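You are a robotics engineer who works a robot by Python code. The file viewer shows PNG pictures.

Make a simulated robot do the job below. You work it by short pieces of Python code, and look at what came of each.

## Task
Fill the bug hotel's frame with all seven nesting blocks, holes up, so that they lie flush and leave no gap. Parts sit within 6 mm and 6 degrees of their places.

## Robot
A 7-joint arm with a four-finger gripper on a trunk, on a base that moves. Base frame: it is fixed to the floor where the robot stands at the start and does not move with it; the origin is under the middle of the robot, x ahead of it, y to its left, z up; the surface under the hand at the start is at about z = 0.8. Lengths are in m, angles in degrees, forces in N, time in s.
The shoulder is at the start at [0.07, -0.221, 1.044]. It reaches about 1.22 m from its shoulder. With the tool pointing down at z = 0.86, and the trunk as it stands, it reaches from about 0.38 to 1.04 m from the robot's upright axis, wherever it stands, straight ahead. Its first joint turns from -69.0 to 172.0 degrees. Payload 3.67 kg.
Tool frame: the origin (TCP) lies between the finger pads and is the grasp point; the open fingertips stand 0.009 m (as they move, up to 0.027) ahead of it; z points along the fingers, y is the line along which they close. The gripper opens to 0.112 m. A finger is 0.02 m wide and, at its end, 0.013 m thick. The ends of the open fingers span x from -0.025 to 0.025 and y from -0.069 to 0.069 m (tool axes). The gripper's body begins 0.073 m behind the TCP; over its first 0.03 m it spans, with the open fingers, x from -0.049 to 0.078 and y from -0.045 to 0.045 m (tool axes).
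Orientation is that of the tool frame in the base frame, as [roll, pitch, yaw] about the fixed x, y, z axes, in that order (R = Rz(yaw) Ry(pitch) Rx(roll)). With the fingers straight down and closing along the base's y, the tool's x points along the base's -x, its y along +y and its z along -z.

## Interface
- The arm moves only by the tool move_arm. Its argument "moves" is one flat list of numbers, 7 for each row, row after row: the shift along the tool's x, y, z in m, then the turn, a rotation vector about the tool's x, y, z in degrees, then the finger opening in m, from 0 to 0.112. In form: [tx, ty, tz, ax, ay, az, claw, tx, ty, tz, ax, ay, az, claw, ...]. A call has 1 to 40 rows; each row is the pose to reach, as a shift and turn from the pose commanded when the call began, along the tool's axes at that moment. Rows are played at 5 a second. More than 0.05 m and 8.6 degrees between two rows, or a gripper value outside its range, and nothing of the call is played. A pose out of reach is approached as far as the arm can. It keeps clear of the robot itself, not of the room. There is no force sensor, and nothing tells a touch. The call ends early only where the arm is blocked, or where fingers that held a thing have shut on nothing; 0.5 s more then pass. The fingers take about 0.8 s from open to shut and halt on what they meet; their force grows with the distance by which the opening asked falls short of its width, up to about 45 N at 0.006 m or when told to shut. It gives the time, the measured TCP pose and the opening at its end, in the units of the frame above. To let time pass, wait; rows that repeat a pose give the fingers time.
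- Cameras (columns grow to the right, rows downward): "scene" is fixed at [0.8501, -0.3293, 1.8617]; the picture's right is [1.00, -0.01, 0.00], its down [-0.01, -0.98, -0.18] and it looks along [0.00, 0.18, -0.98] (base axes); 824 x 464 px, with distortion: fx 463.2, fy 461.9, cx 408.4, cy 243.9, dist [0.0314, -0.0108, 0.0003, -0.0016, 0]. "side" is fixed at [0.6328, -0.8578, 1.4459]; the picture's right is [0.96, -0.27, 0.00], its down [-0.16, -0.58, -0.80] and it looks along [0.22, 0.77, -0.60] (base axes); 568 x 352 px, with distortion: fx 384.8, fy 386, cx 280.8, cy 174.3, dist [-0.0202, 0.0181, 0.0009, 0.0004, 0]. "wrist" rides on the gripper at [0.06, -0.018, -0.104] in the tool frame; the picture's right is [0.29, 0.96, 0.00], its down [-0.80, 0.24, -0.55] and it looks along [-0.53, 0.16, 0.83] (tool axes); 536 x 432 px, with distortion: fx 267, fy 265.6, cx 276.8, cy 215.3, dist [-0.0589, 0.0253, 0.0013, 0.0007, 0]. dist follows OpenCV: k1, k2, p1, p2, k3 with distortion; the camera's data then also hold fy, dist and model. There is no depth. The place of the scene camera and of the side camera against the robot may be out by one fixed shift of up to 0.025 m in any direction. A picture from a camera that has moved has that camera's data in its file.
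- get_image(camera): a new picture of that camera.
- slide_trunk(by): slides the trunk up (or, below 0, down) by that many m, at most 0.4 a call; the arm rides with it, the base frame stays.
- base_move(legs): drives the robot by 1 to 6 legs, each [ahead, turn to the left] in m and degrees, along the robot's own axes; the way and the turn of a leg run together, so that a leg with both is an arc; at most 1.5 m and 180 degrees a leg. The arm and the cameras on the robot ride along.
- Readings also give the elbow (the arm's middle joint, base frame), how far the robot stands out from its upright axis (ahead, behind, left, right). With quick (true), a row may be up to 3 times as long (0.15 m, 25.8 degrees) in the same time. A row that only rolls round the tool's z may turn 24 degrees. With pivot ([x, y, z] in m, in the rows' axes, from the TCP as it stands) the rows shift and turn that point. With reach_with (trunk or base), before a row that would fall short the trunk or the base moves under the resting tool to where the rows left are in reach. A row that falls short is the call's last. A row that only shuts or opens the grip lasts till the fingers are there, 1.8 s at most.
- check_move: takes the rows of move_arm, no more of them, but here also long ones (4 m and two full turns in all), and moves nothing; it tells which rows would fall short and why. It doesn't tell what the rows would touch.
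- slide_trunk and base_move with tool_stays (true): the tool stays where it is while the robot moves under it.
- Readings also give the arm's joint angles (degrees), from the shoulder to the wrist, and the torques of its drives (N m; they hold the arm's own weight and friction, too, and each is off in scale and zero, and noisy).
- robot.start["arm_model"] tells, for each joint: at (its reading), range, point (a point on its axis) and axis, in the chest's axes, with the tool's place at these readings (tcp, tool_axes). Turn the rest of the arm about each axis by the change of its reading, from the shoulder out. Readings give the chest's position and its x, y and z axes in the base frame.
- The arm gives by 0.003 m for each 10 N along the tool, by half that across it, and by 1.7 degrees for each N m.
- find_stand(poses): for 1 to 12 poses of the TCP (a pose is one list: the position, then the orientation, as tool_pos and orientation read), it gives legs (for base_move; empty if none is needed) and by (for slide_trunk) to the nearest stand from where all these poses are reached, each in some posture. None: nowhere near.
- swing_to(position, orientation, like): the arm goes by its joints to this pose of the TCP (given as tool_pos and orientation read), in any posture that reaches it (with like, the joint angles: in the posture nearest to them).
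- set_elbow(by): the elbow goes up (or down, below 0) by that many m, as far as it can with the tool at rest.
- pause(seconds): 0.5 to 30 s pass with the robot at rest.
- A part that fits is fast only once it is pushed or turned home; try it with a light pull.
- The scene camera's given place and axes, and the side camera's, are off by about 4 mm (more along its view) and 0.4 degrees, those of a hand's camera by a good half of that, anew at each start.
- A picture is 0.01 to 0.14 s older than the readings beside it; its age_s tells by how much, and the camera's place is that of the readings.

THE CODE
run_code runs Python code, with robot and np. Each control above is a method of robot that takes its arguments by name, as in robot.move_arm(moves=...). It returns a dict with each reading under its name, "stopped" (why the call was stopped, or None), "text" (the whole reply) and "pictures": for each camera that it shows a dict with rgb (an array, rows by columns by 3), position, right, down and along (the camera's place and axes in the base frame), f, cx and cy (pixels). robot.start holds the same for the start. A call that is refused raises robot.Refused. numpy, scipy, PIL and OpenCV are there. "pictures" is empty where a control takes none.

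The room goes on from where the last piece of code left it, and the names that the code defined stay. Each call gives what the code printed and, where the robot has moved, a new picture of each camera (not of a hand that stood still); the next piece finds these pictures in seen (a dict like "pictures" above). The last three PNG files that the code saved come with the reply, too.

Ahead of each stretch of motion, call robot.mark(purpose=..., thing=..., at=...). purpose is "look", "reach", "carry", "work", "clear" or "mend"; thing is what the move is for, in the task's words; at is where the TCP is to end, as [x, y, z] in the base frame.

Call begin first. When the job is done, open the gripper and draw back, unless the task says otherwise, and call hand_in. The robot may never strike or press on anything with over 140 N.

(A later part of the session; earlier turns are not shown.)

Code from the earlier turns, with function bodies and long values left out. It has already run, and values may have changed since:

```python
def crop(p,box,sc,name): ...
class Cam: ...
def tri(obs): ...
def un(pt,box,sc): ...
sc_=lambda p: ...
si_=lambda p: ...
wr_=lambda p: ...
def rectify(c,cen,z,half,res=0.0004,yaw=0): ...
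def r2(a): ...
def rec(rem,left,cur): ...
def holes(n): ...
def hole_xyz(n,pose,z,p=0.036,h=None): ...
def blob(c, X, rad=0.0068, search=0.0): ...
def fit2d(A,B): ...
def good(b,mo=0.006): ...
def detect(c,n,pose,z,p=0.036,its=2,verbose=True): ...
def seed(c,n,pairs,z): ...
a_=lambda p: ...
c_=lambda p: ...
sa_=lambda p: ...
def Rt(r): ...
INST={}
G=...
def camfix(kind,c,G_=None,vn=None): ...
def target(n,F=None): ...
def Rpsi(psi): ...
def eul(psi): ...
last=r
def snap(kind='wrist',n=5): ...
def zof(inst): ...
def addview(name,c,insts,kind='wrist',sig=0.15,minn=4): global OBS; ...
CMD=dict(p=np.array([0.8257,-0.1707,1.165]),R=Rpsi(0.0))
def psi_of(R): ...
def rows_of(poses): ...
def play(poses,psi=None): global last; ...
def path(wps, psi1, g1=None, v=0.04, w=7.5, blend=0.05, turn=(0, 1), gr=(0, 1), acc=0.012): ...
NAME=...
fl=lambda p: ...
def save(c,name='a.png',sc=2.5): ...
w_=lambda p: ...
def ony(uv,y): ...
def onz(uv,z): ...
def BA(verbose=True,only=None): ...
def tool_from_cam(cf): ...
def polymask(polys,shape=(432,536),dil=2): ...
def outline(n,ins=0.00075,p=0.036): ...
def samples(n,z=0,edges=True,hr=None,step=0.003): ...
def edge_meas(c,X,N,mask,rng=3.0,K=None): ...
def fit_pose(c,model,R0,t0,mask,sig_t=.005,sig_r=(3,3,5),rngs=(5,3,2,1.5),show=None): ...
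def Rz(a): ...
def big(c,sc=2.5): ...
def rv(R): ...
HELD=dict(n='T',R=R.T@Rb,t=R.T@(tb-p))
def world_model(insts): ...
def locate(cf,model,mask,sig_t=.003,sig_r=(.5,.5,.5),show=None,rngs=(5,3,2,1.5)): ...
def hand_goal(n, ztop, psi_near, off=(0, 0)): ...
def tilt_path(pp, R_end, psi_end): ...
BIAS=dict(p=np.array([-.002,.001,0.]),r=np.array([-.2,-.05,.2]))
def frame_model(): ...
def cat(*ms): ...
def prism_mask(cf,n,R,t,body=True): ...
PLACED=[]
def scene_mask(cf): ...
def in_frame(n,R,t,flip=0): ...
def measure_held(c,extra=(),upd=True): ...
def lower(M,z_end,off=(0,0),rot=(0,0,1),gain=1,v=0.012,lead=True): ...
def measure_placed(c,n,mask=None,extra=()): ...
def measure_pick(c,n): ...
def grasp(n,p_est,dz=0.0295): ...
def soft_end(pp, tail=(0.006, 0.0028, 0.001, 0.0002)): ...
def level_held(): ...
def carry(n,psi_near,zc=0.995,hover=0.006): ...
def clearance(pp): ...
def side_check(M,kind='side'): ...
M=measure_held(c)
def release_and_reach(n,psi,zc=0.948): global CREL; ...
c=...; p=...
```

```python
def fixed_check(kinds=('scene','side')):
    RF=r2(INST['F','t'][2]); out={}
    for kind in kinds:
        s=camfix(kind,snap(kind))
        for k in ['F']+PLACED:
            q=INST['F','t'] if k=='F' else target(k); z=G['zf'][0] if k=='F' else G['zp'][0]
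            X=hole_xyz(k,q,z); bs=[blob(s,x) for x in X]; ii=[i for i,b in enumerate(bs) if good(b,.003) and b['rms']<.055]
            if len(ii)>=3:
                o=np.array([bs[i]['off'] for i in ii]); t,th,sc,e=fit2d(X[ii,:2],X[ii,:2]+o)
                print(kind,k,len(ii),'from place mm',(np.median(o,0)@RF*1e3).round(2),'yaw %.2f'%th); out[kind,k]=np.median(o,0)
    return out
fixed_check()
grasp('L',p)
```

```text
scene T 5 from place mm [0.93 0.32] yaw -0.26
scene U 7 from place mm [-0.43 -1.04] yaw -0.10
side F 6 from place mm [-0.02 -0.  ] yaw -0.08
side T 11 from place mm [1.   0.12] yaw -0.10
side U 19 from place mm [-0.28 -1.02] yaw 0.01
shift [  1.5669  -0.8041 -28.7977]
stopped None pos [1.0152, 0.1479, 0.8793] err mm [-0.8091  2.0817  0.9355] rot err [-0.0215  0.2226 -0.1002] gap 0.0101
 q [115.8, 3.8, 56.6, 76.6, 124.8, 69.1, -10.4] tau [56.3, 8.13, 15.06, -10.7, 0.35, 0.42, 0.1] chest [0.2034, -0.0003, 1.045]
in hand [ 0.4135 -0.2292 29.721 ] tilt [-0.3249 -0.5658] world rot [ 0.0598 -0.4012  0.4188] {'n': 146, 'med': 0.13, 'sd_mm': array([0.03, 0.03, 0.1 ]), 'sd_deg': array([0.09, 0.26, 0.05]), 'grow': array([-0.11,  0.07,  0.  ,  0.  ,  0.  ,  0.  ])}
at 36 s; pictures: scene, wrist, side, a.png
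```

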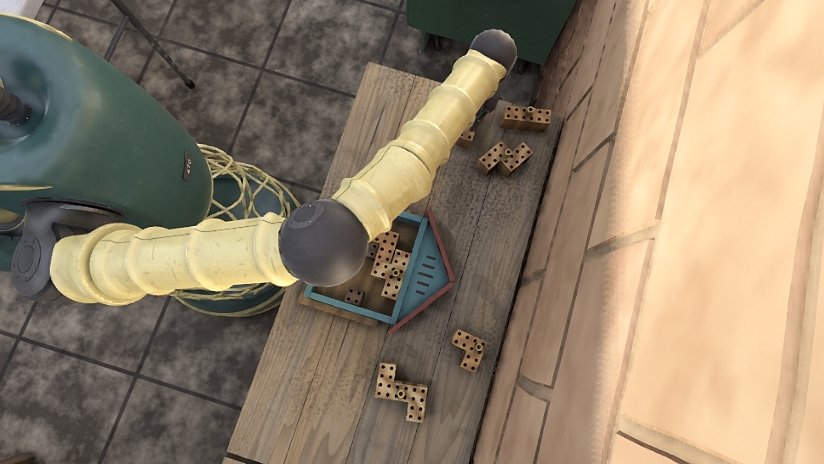

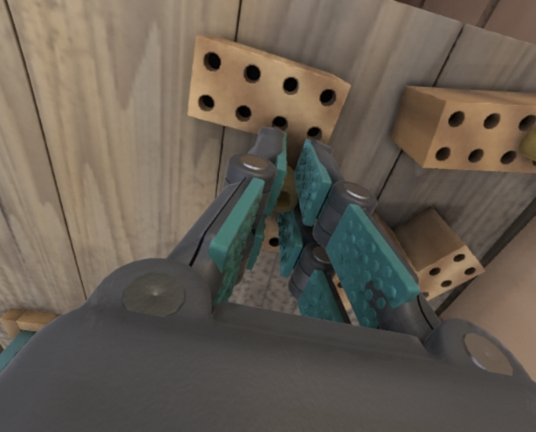

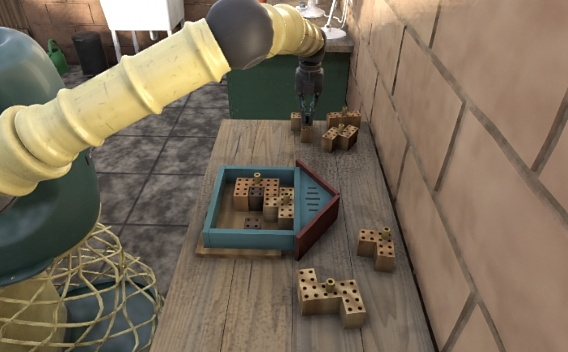

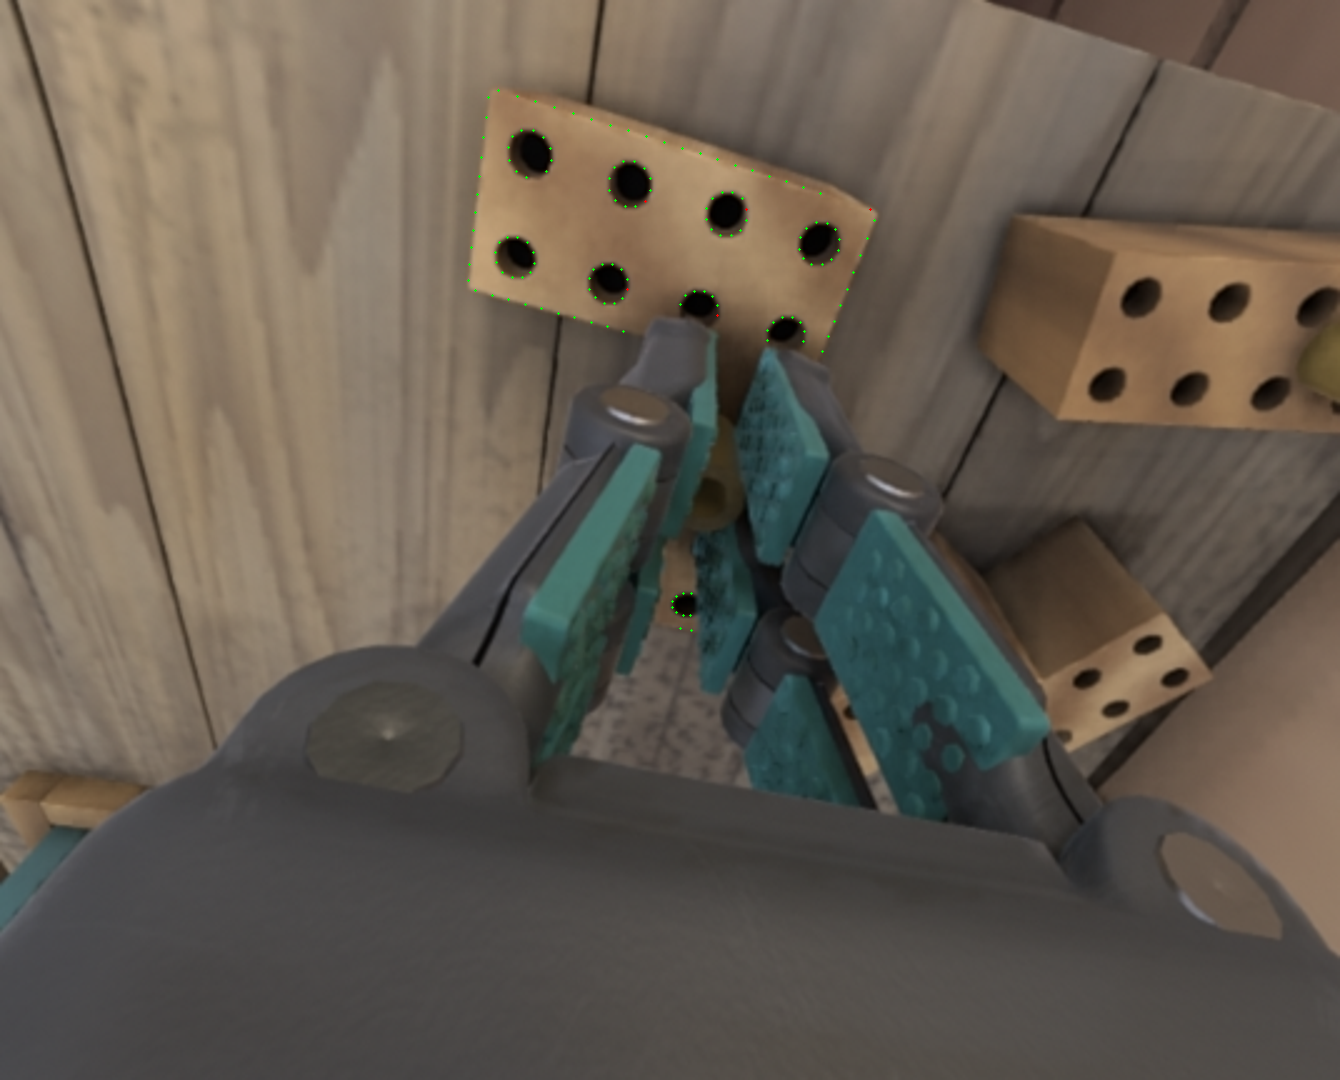

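```python
INST['U','p'][:2]=target('U')[:2]+r2(INST['F','t'][2])@[-.0003,-.00108]
if carry('L',-17.5):
    c=snap(); M=measure_held(c); s=side_check(M); s1=side_check(M,'scene')
```

```text
23 every row is in reach psi -18.030540024146944 clear (0.0119, ('U', 'p'), 0.192)
stopped None pos [0.7691, -0.0846, 0.9462] err mm [0.2468 0.4758 0.9817] rot err [ 0.1311  0.145  -0.0195] gap 0.0101
 q [123.9, 40.6, 67.4, 125.0, 111.4, 76.8, -85.0] tau [40.53, -4.52, 16.47, -5.79, 0.42, 0.34, 0.22] chest [0.2031, -0.0006, 1.0441]
in hand [ 0.3354 -0.2114 29.5999] tilt [-0.4019 -0.6008] change [-0.6006  0.4023  0.0647] {'n': 148, 'med': 0.13, 'sd_mm': array([0.03, 0.03, 0.1 ]), 'sd_deg': array([0.26, 0.09, 0.05]), 'grow': array([-0.14,  0.08,  0.  ,  0.  ,  0.  ,  0.  ])}
tool [ 0.7677 -0.0841  0.9448] vs cmd [-1.1159  0.9448 -0.4275] [-0.081   0.032   0.0156] vs reading [-1.1311 -0.3881 -0.2558] [-0.1214 -0.0685  0.0472] {'n': 674, 'med': 0.12, 'sd_mm': array([0.12, 0.08, 0.12]), 'sd_deg': array([0.02, 0.03, 0.01]), 'grow': array([-0.04, -0.07,  0.11,  0.12,  0.33,  0.  ])}
block top err mm [ 1.1601 -0.1158 56.1939] bottom [0.8783 0.267  6.1961] rot [ 0.4383  0.3234 -0.0992]
side L 7 offset mm [ 0.4138 -0.3676]
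side F 6 offset mm [0.0386 0.0419]
side T 12 offset mm [0.0626 0.0385]
side U 18 offset mm [0.0828 0.1017]
scene L 2 offset mm [ 0.1403 -0.0378]
scene F 4 offset mm [ 0.2473 -0.0223]
scene T 13 offset mm [0.0708 0.0545]
scene U 11 offset mm [-0.0433  0.0979]
at 41 s; pictures: scene, wrist, side, a.png
```

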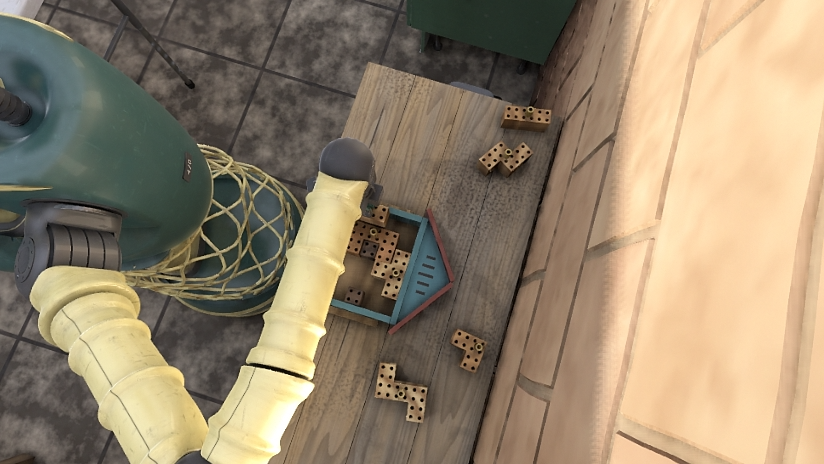

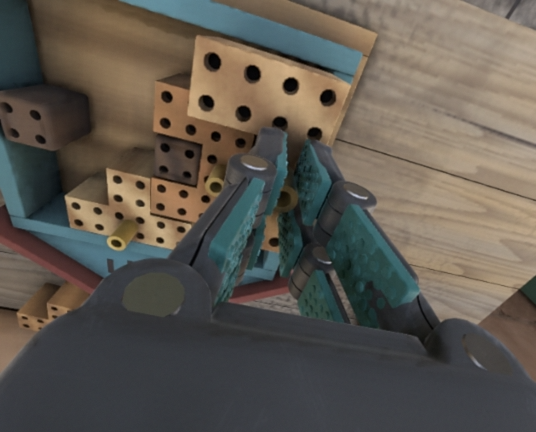

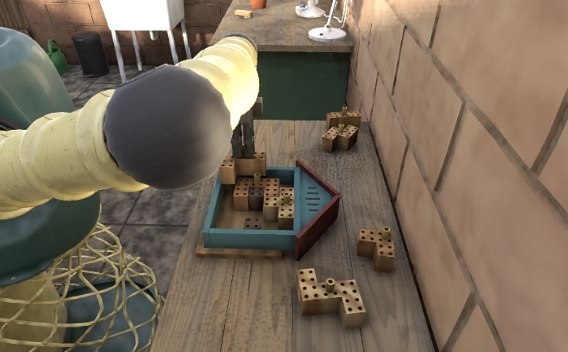

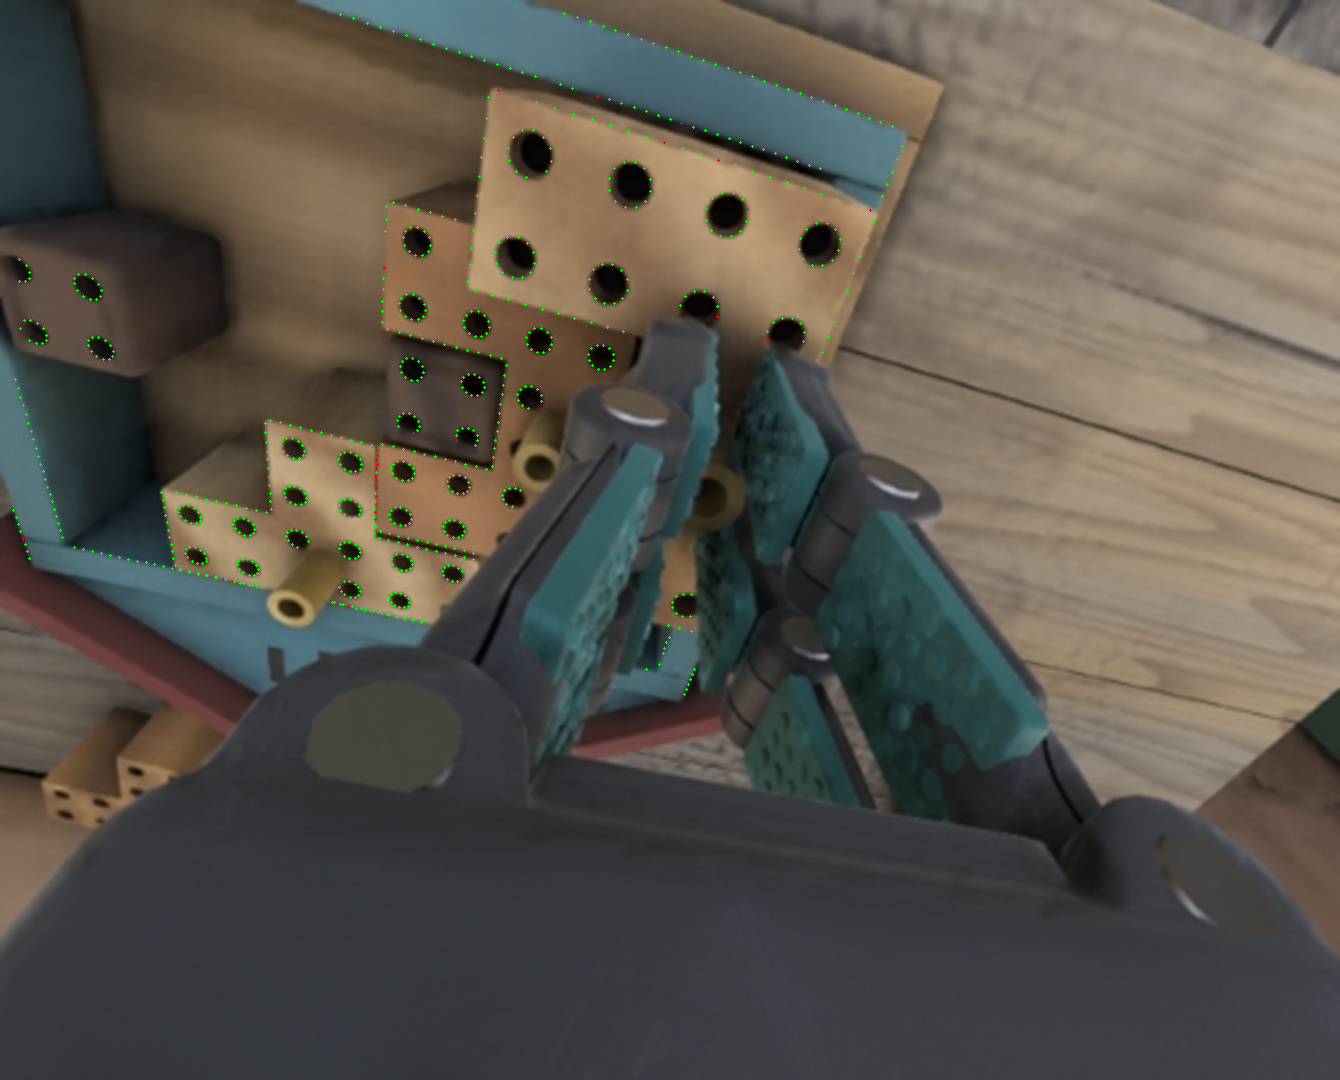

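```python
M['e'][:2]=M['eb'][:2]=[.0012,-.0001]
lower(M,0.0465,off=(0,-.0005),rot=(0,0,0),v=0.005)
c=snap(); M=measure_held(c); s=side_check(M)
```

```text
correct [-1.2647 -0.0247  0.    ] [0. 0. 0.] dz -9.693867217771636
stopped None pos [0.7676, -0.0836, 0.9362] err mm [0.0114 1.5005 0.6756] rot err [ 0.1311  0.145  -0.0195] gap 0.0101
 q [123.3, 40.5, 66.9, 125.4, 110.6, 76.1, -84.5] tau [38.78, -3.42, 15.36, -6.68, 0.22, 0.28, -0.02] chest [0.2032, -0.0006, 1.0441]
in hand [ 0.3362 -0.2191 29.6223] tilt [-0.4028 -0.5806] change [0.0203 0.001  0.0049] {'n': 148, 'med': 0.14, 'sd_mm': array([0.03, 0.03, 0.1 ]), 'sd_deg': array([0.23, 0.09, 0.05]), 'grow': array([-0.12,  0.08,  0.  ,  0.  ,  0.  ,  0.  ])}
tool [ 0.7664 -0.0837  0.9354] vs cmd [-1.2242  1.4183 -0.1613] [-0.0788  0.0123  0.0062] vs reading [-1.0933 -0.1205 -1.3392] [-0.0683 -0.0387  0.0615] {'n': 613, 'med': 0.11, 'sd_mm': array([0.12, 0.1 , 0.14]), 'sd_deg': array([0.03, 0.04, 0.02]), 'grow': array([-0.04, -0.05,  0.13,  0.05,  0.33,  0.  ])}
block top err mm [-0.2757 -0.0995 46.7437] bottom [-0.5427  0.2725 -3.2542] rot [ 0.426   0.3064 -0.1135]
side L 6 offset mm [0.0605 0.0171]
side F 6 offset mm [0.0484 0.0351]
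side T 12 offset mm [0.0809 0.0449]
side U 18 offset mm [0.0327 0.0638]
at 42 s; pictures: scene, wrist, side, a.png
```

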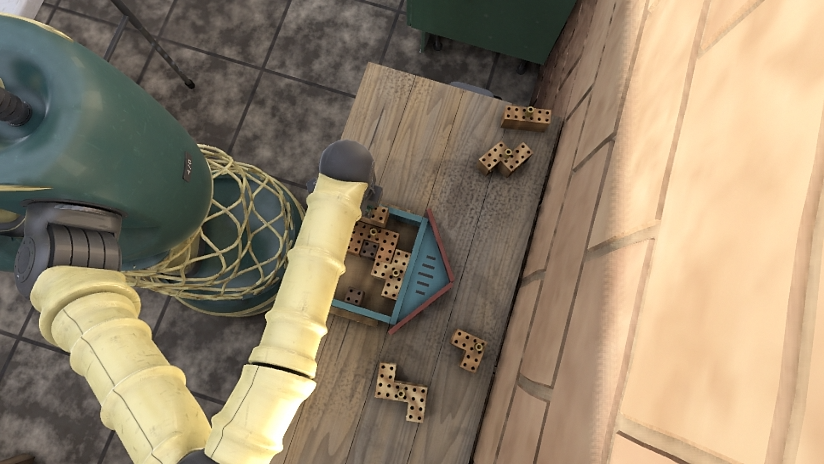

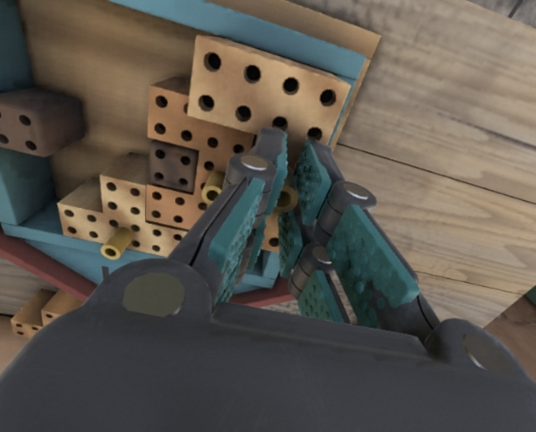

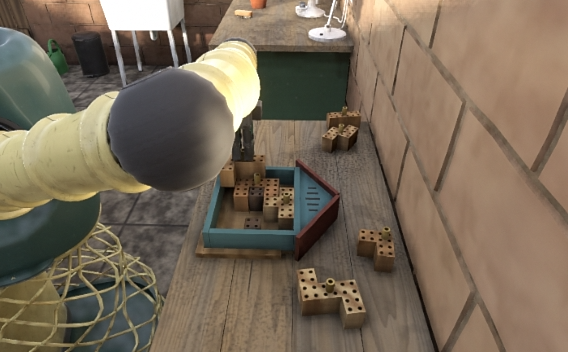

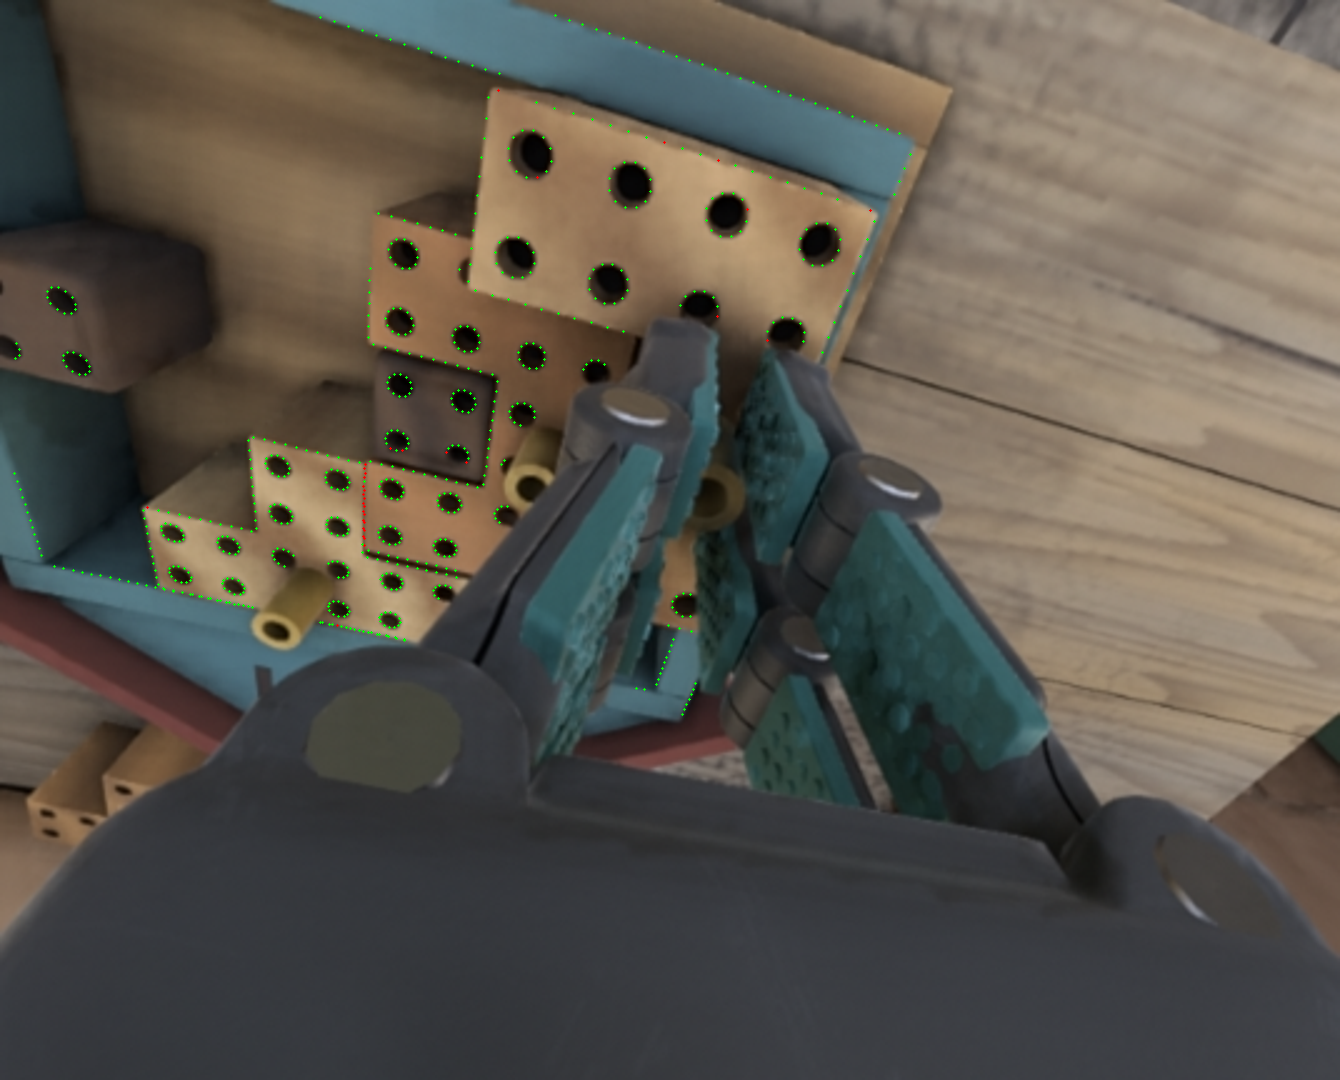

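```python
lower(M,-0.0006,gain=0,rot=(0,0,0))
c=snap(); M=measure_held(c); s=side_check(M)
```

```text
correct [0. 0. 0.] [0. 0. 0.] dz -47.34369131166134
stopped None pos [0.7663, -0.0824, 0.8892] err mm [-1.2886  2.7005  1.0193] rot err [ 0.1     0.0499 -0.0195] gap 0.0101
 q [120.5, 39.9, 64.3, 126.6, 106.1, 72.8, -82.8] tau [39.91, -2.89, 16.67, -5.02, 0.0, 0.54, 0.03] chest [0.2031, -0.0004, 1.0441]
in hand [ 0.3156 -0.2038 29.6405] tilt [-0.3959 -0.4343] change [ 0.1461 -0.0071 -0.0227] {'n': 150, 'med': 0.12, 'sd_mm': array([0.03, 0.03, 0.1 ]), 'sd_deg': array([0.23, 0.08, 0.04]), 'grow': array([-0.11,  0.08,  0.  ,  0.  ,  0.  ,  0.  ])}
tool [ 0.7658 -0.0832  0.8885] vs cmd [-1.7961  1.8761  0.2822] [-0.0679  0.0426  0.0726] vs reading [-0.534  -1.2602 -0.8573] [-0.1319 -0.0816  0.0715] {'n': 520, 'med': 0.11, 'sd_mm': array([0.1 , 0.07, 0.12]), 'sd_deg': array([0.03, 0.05, 0.01]), 'grow': array([-0.06,  0.03,  0.19,  0.06,  0.27,  0.  ])}
block top err mm [-0.9534  0.1827 -0.1746] bottom [ -1.2444   0.4279 -50.1731] rot [ 0.2809  0.3335 -0.0252]
side L 1 offset mm [ 0.4484 -0.8379]
side F 6 offset mm [0.0305 0.0132]
side T 12 offset mm [0.083  0.0396]
side U 19 offset mm [0.0435 0.0626]
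at 43 s; pictures: scene, wrist, side, a.png
```

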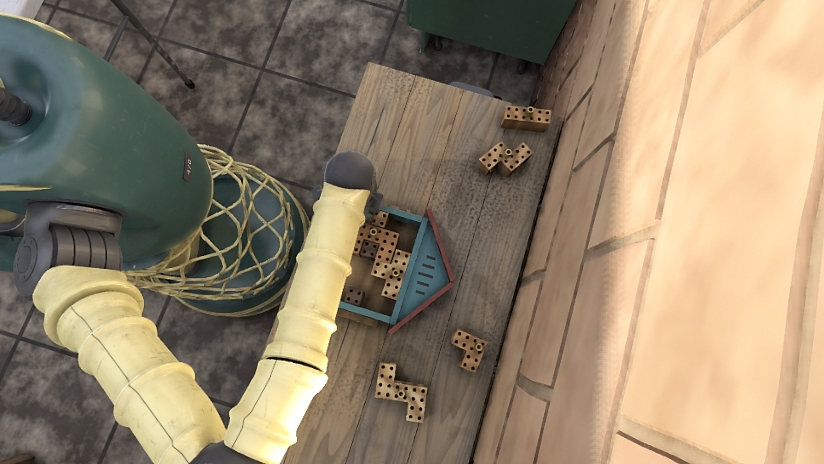

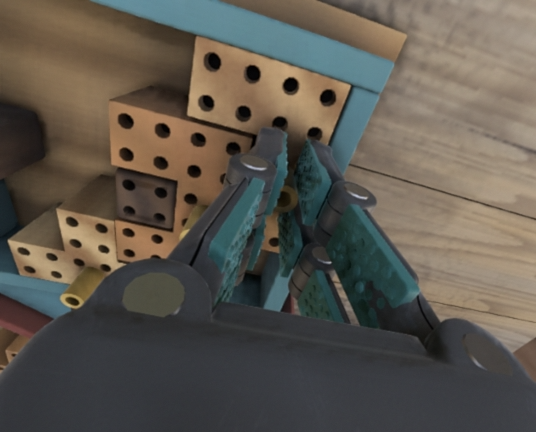

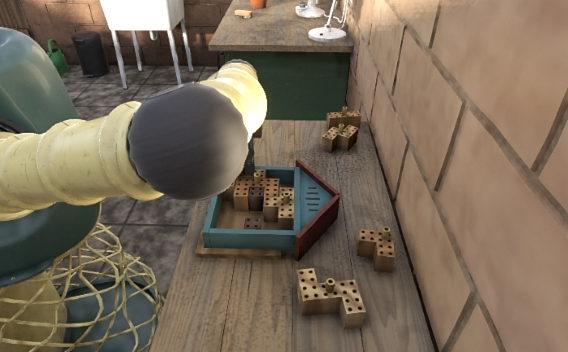

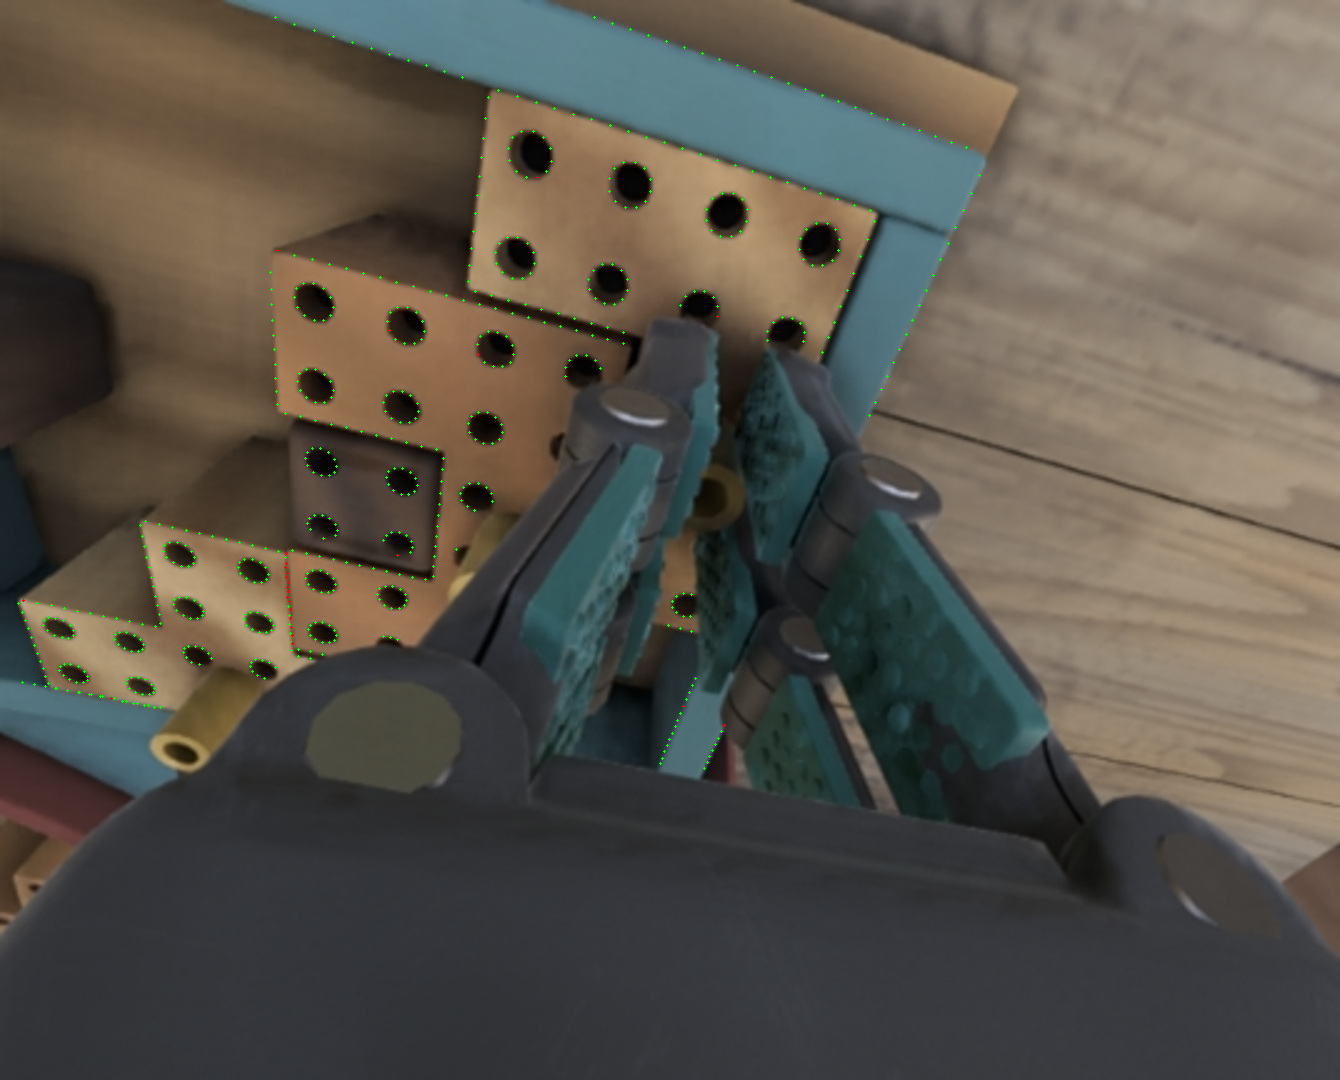

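```python
if release_and_reach('Z',-8.5):
    c=snap(); p,R,info=measure_pick(c,'Z'); fixed_check()
```

```text
18 every row is in reach
stopped None pos [0.7664, -0.0829, 0.8889] err mm [-1.1886  2.2005  0.7193] rot err [ 0.1     0.0499 -0.0195] gap 0.0342
 q [120.5, 39.9, 64.3, 126.6, 106.1, 72.8, -82.9] tau [41.21, -3.65, 15.88, -5.59, 0.28, 0.31, 0.02] chest [0.2031, -0.0005, 1.0441]
placed L [-0.7636 -0.0849 -0.3476] [-0.0525  0.1695 -0.1445] 464 0.13 235 0.1
stopped None pos [0.8524, -0.4666, 0.9071] err mm [ 0.6859  1.2128 -0.0622] rot err [-0.   0.  -0.1] gap 0.0342
 q [124.4, 72.8, 59.2, 110.2, 99.8, 89.0, -136.8] tau [31.48, -17.71, 18.39, -3.66, 0.32, 0.31, 0.07] chest [0.2032, -0.0008, 1.0443]
tool [ 0.8516 -0.4663  0.9064] vs cmd [-0.1438  1.5105 -0.7816] [-0.1181  0.1982 -0.071 ] vs reading [-0.1521  1.289  -0.5856] [ 0.0005 -0.002   0.0323] {'n': 248, 'med': 0.1, 'sd_mm': array([0.04, 0.04, 0.09]), 'sd_deg': array([0.01, 0.01, 0.03]), 'grow': array([-0.07, -0.  ,  0.  ,  0.  ,  0.  ,  0.  ])}
stub from tool [ -1.9562  -0.2105 -57.7184]
scene T 8 from place mm [1.01 0.28] yaw -0.06
scene U 14 from place mm [-0.45 -1.  ] yaw -0.01
scene L 8 from place mm [-1.1   0.06] yaw -0.17
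side F 3 from place mm [ 0.02 -0.01] yaw 0.37
side U 14 from place mm [-0.32 -1.04] yaw 0.06
side L 10 from place mm [-0.93  0.24] yaw -0.15
at 48 s; pictures: scene, wrist, side, a.png
```

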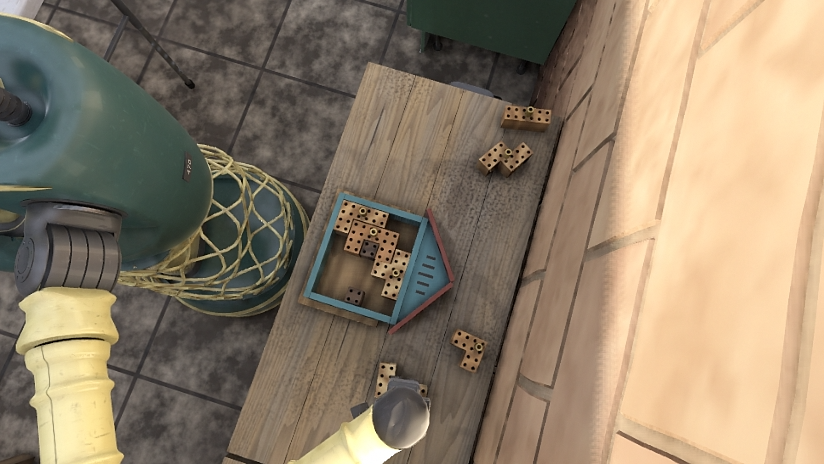

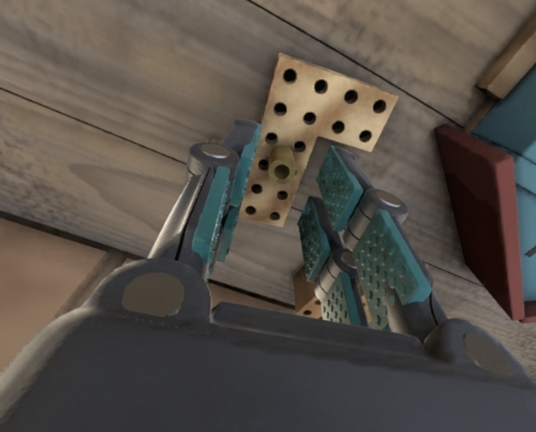

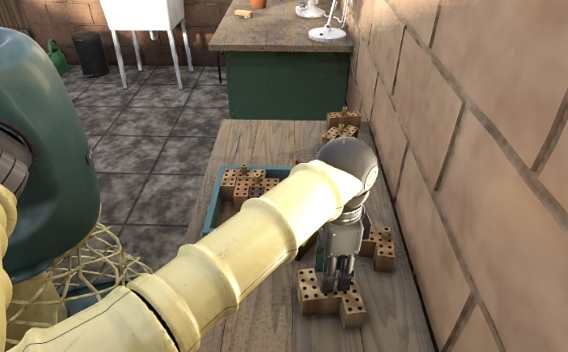

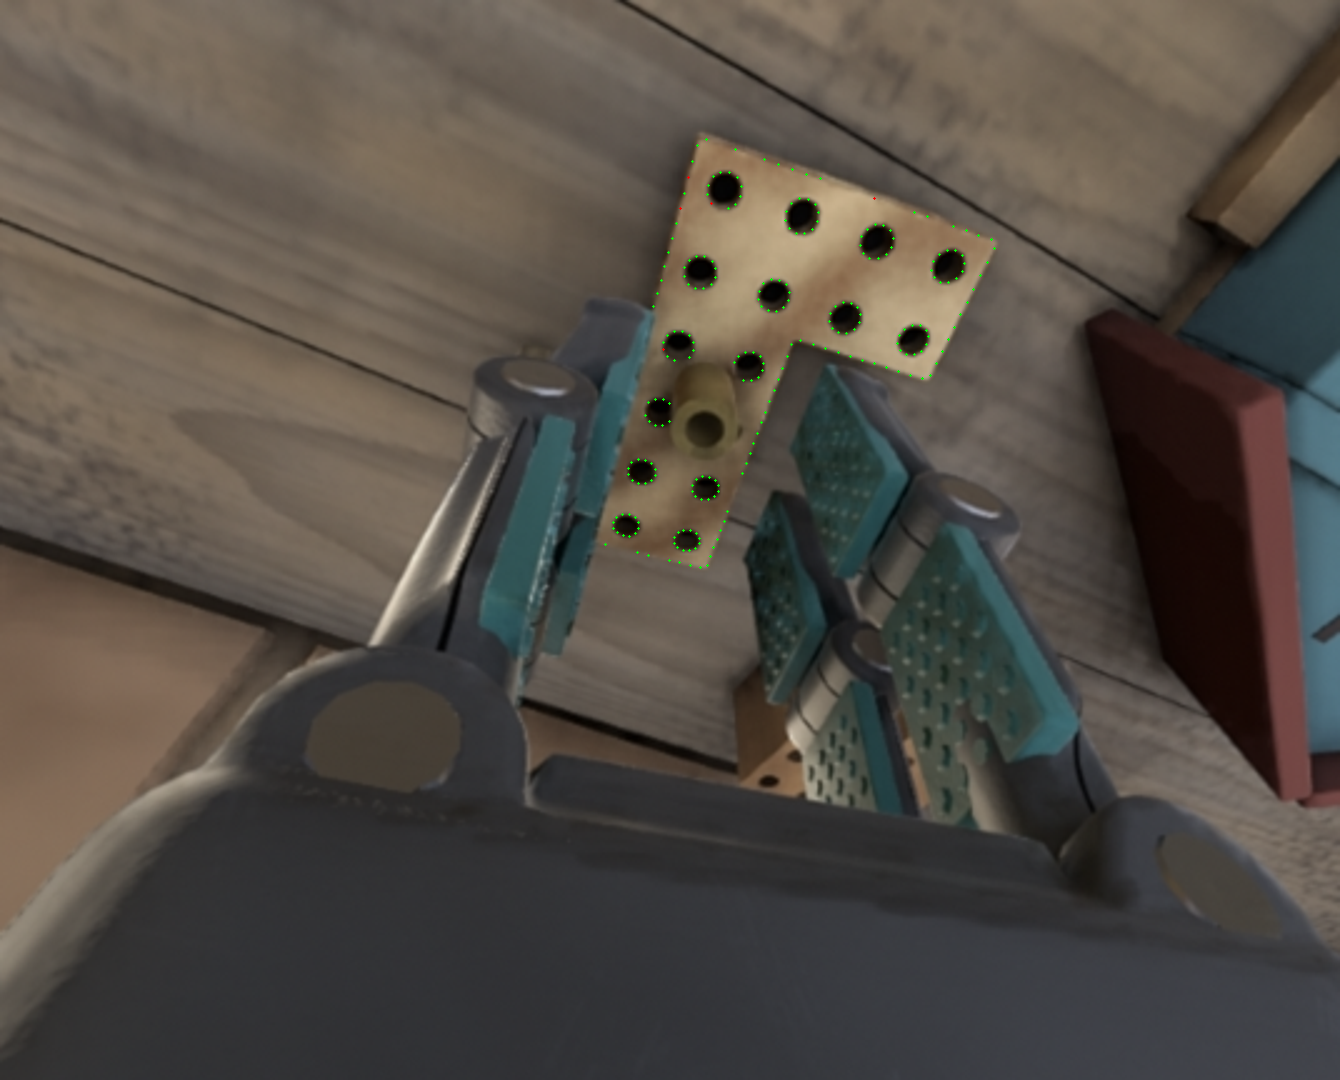

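```python
INST['L','p'][:2]=target('L')[:2]+r2(INST['F','t'][2])@[-.00095,.00005]
grasp('Z',p)
print(last['elbow'])
```

```text
shift [ -1.9562  -0.2105 -28.2184]
stopped None pos [0.8506, -0.4667, 0.8796] err mm [0.842  1.3233 0.6562] rot err [ 0.0148  0.0989 -0.    ] gap 0.0098
 q [122.9, 73.2, 57.9, 110.8, 98.4, 86.6, -136.6] tau [31.18, -17.49, 19.36, -3.1, 0.1, 0.23, -0.04] chest [0.2033, -0.0009, 1.0443]
in hand [ 0.3122 -0.2277 29.272 ] tilt [0.0605 0.0485] world rot [-0.0729  0.2199 -0.2553] {'n': 185, 'med': 0.13, 'sd_mm': array([0.03, 0.03, 0.07]), 'sd_deg': array([0.08, 0.11, 0.03]), 'grow': array([-0.07,  0.09,  0.  ,  0.  ,  0.  ,  0.  ])}
[0.4324, -0.712, 1.1271]
at 50 s; pictures: scene, wrist, side, a.png
```

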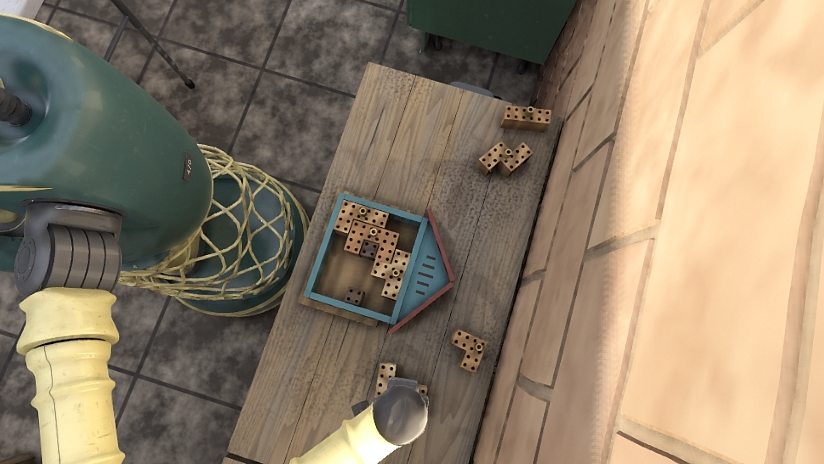

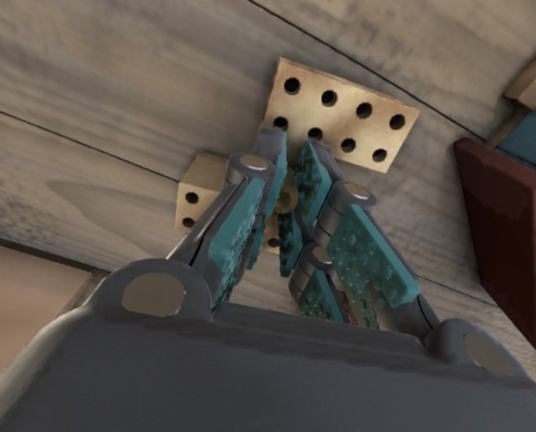

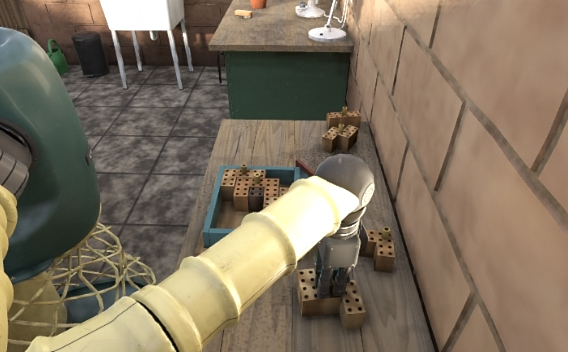

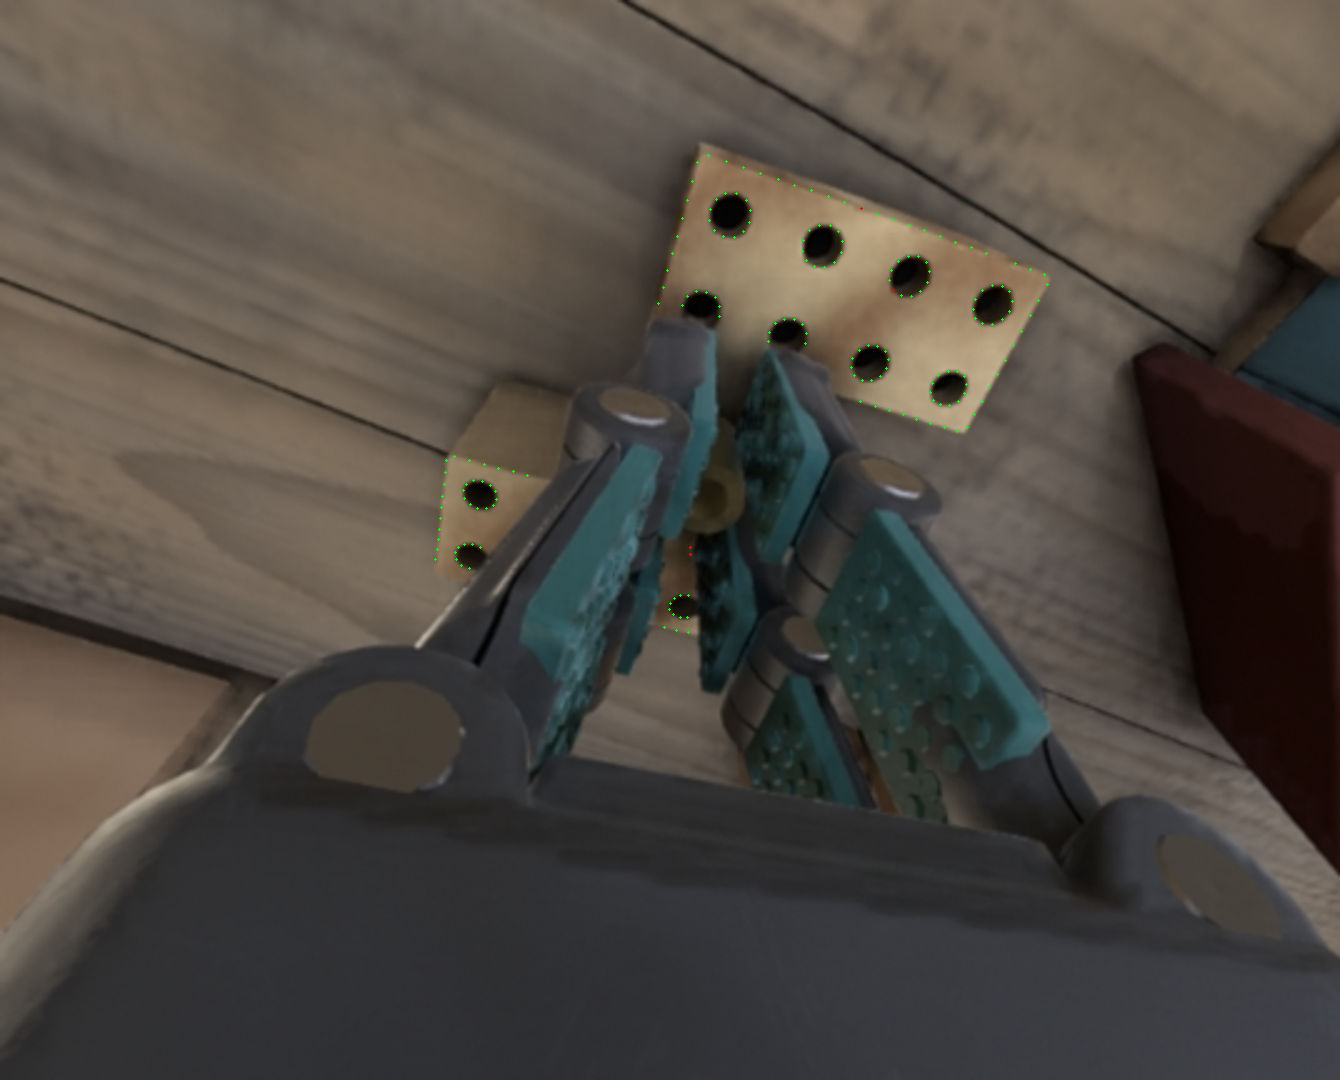

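```python
BIAS.update(p=np.array([-.0015,.0016,-.0005]),r=np.array([0,.05,.05]))
if carry('Z',-107.3):
    c=snap(); M=measure_held(c); s=side_check(M); s1=side_check(M,'scene')
```

```text
23 every row is in reach psi -107.19235175515864 clear (0.0417, 'roof', 0.125)
stopped None pos [0.7242, -0.2211, 0.9462] err mm [-0.8344  2.2634  1.4307] rot err [-0.0296 -0.0455  0.0423] gap 0.0098
 q [133.4, 57.9, 57.8, 133.1, 109.9, 80.0, -5.6] tau [33.22, -14.72, 15.85, -6.51, 0.35, 0.43, 0.07] chest [0.2036, -0.0001, 1.0449]
in hand [ 0.2917 -0.1625 29.296 ] tilt [0.0055 0.0261] change [ 0.0261 -0.0055 -0.0415] {'n': 173, 'med': 0.12, 'sd_mm': array([0.03, 0.03, 0.07]), 'sd_deg': array([0.12, 0.08, 0.03]), 'grow': array([-0.01,  0.07,  0.  ,  0.  ,  0.  ,  0.  ])}
tool [ 0.7235 -0.2224  0.9443] vs cmd [-1.5245  0.995  -0.4737] [-0.1382 -0.3182  0.0835] vs reading [-1.2472 -2.0848 -1.1052] [-0.1363 -0.2636  0.0365] {'n': 550, 'med': 0.13, 'sd_mm': array([0.16, 0.16, 0.12]), 'sd_deg': array([0.04, 0.05, 0.02]), 'grow': array([-0.01,  0.03,  0.15, -0.06, -0.12,  0.  ])}
block top err mm [ 0.4226 -0.6167 56.0018] bottom [ 0.7425 -0.6409  6.0028] rot [-0.0279 -0.3666  0.0751]
side Z 10 offset mm [0.2088 0.9031]
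side F 3 offset mm [0.2259 0.2837]
side T 12 offset mm [0.0572 0.0261]
side U 8 offset mm [-0.0455  0.0419]
side L 3 offset mm [0.5895 0.1381]
scene Z 5 offset mm [0.1752 0.4036]
scene F 3 offset mm [0.0276 0.0328]
scene T 14 offset mm [0.0256 0.0788]
scene U 14 offset mm [-0.1409  0.082 ]
scene L 12 offset mm [-0.0313  0.0849]
at 55 s; pictures: scene, wrist, side, a.png
```

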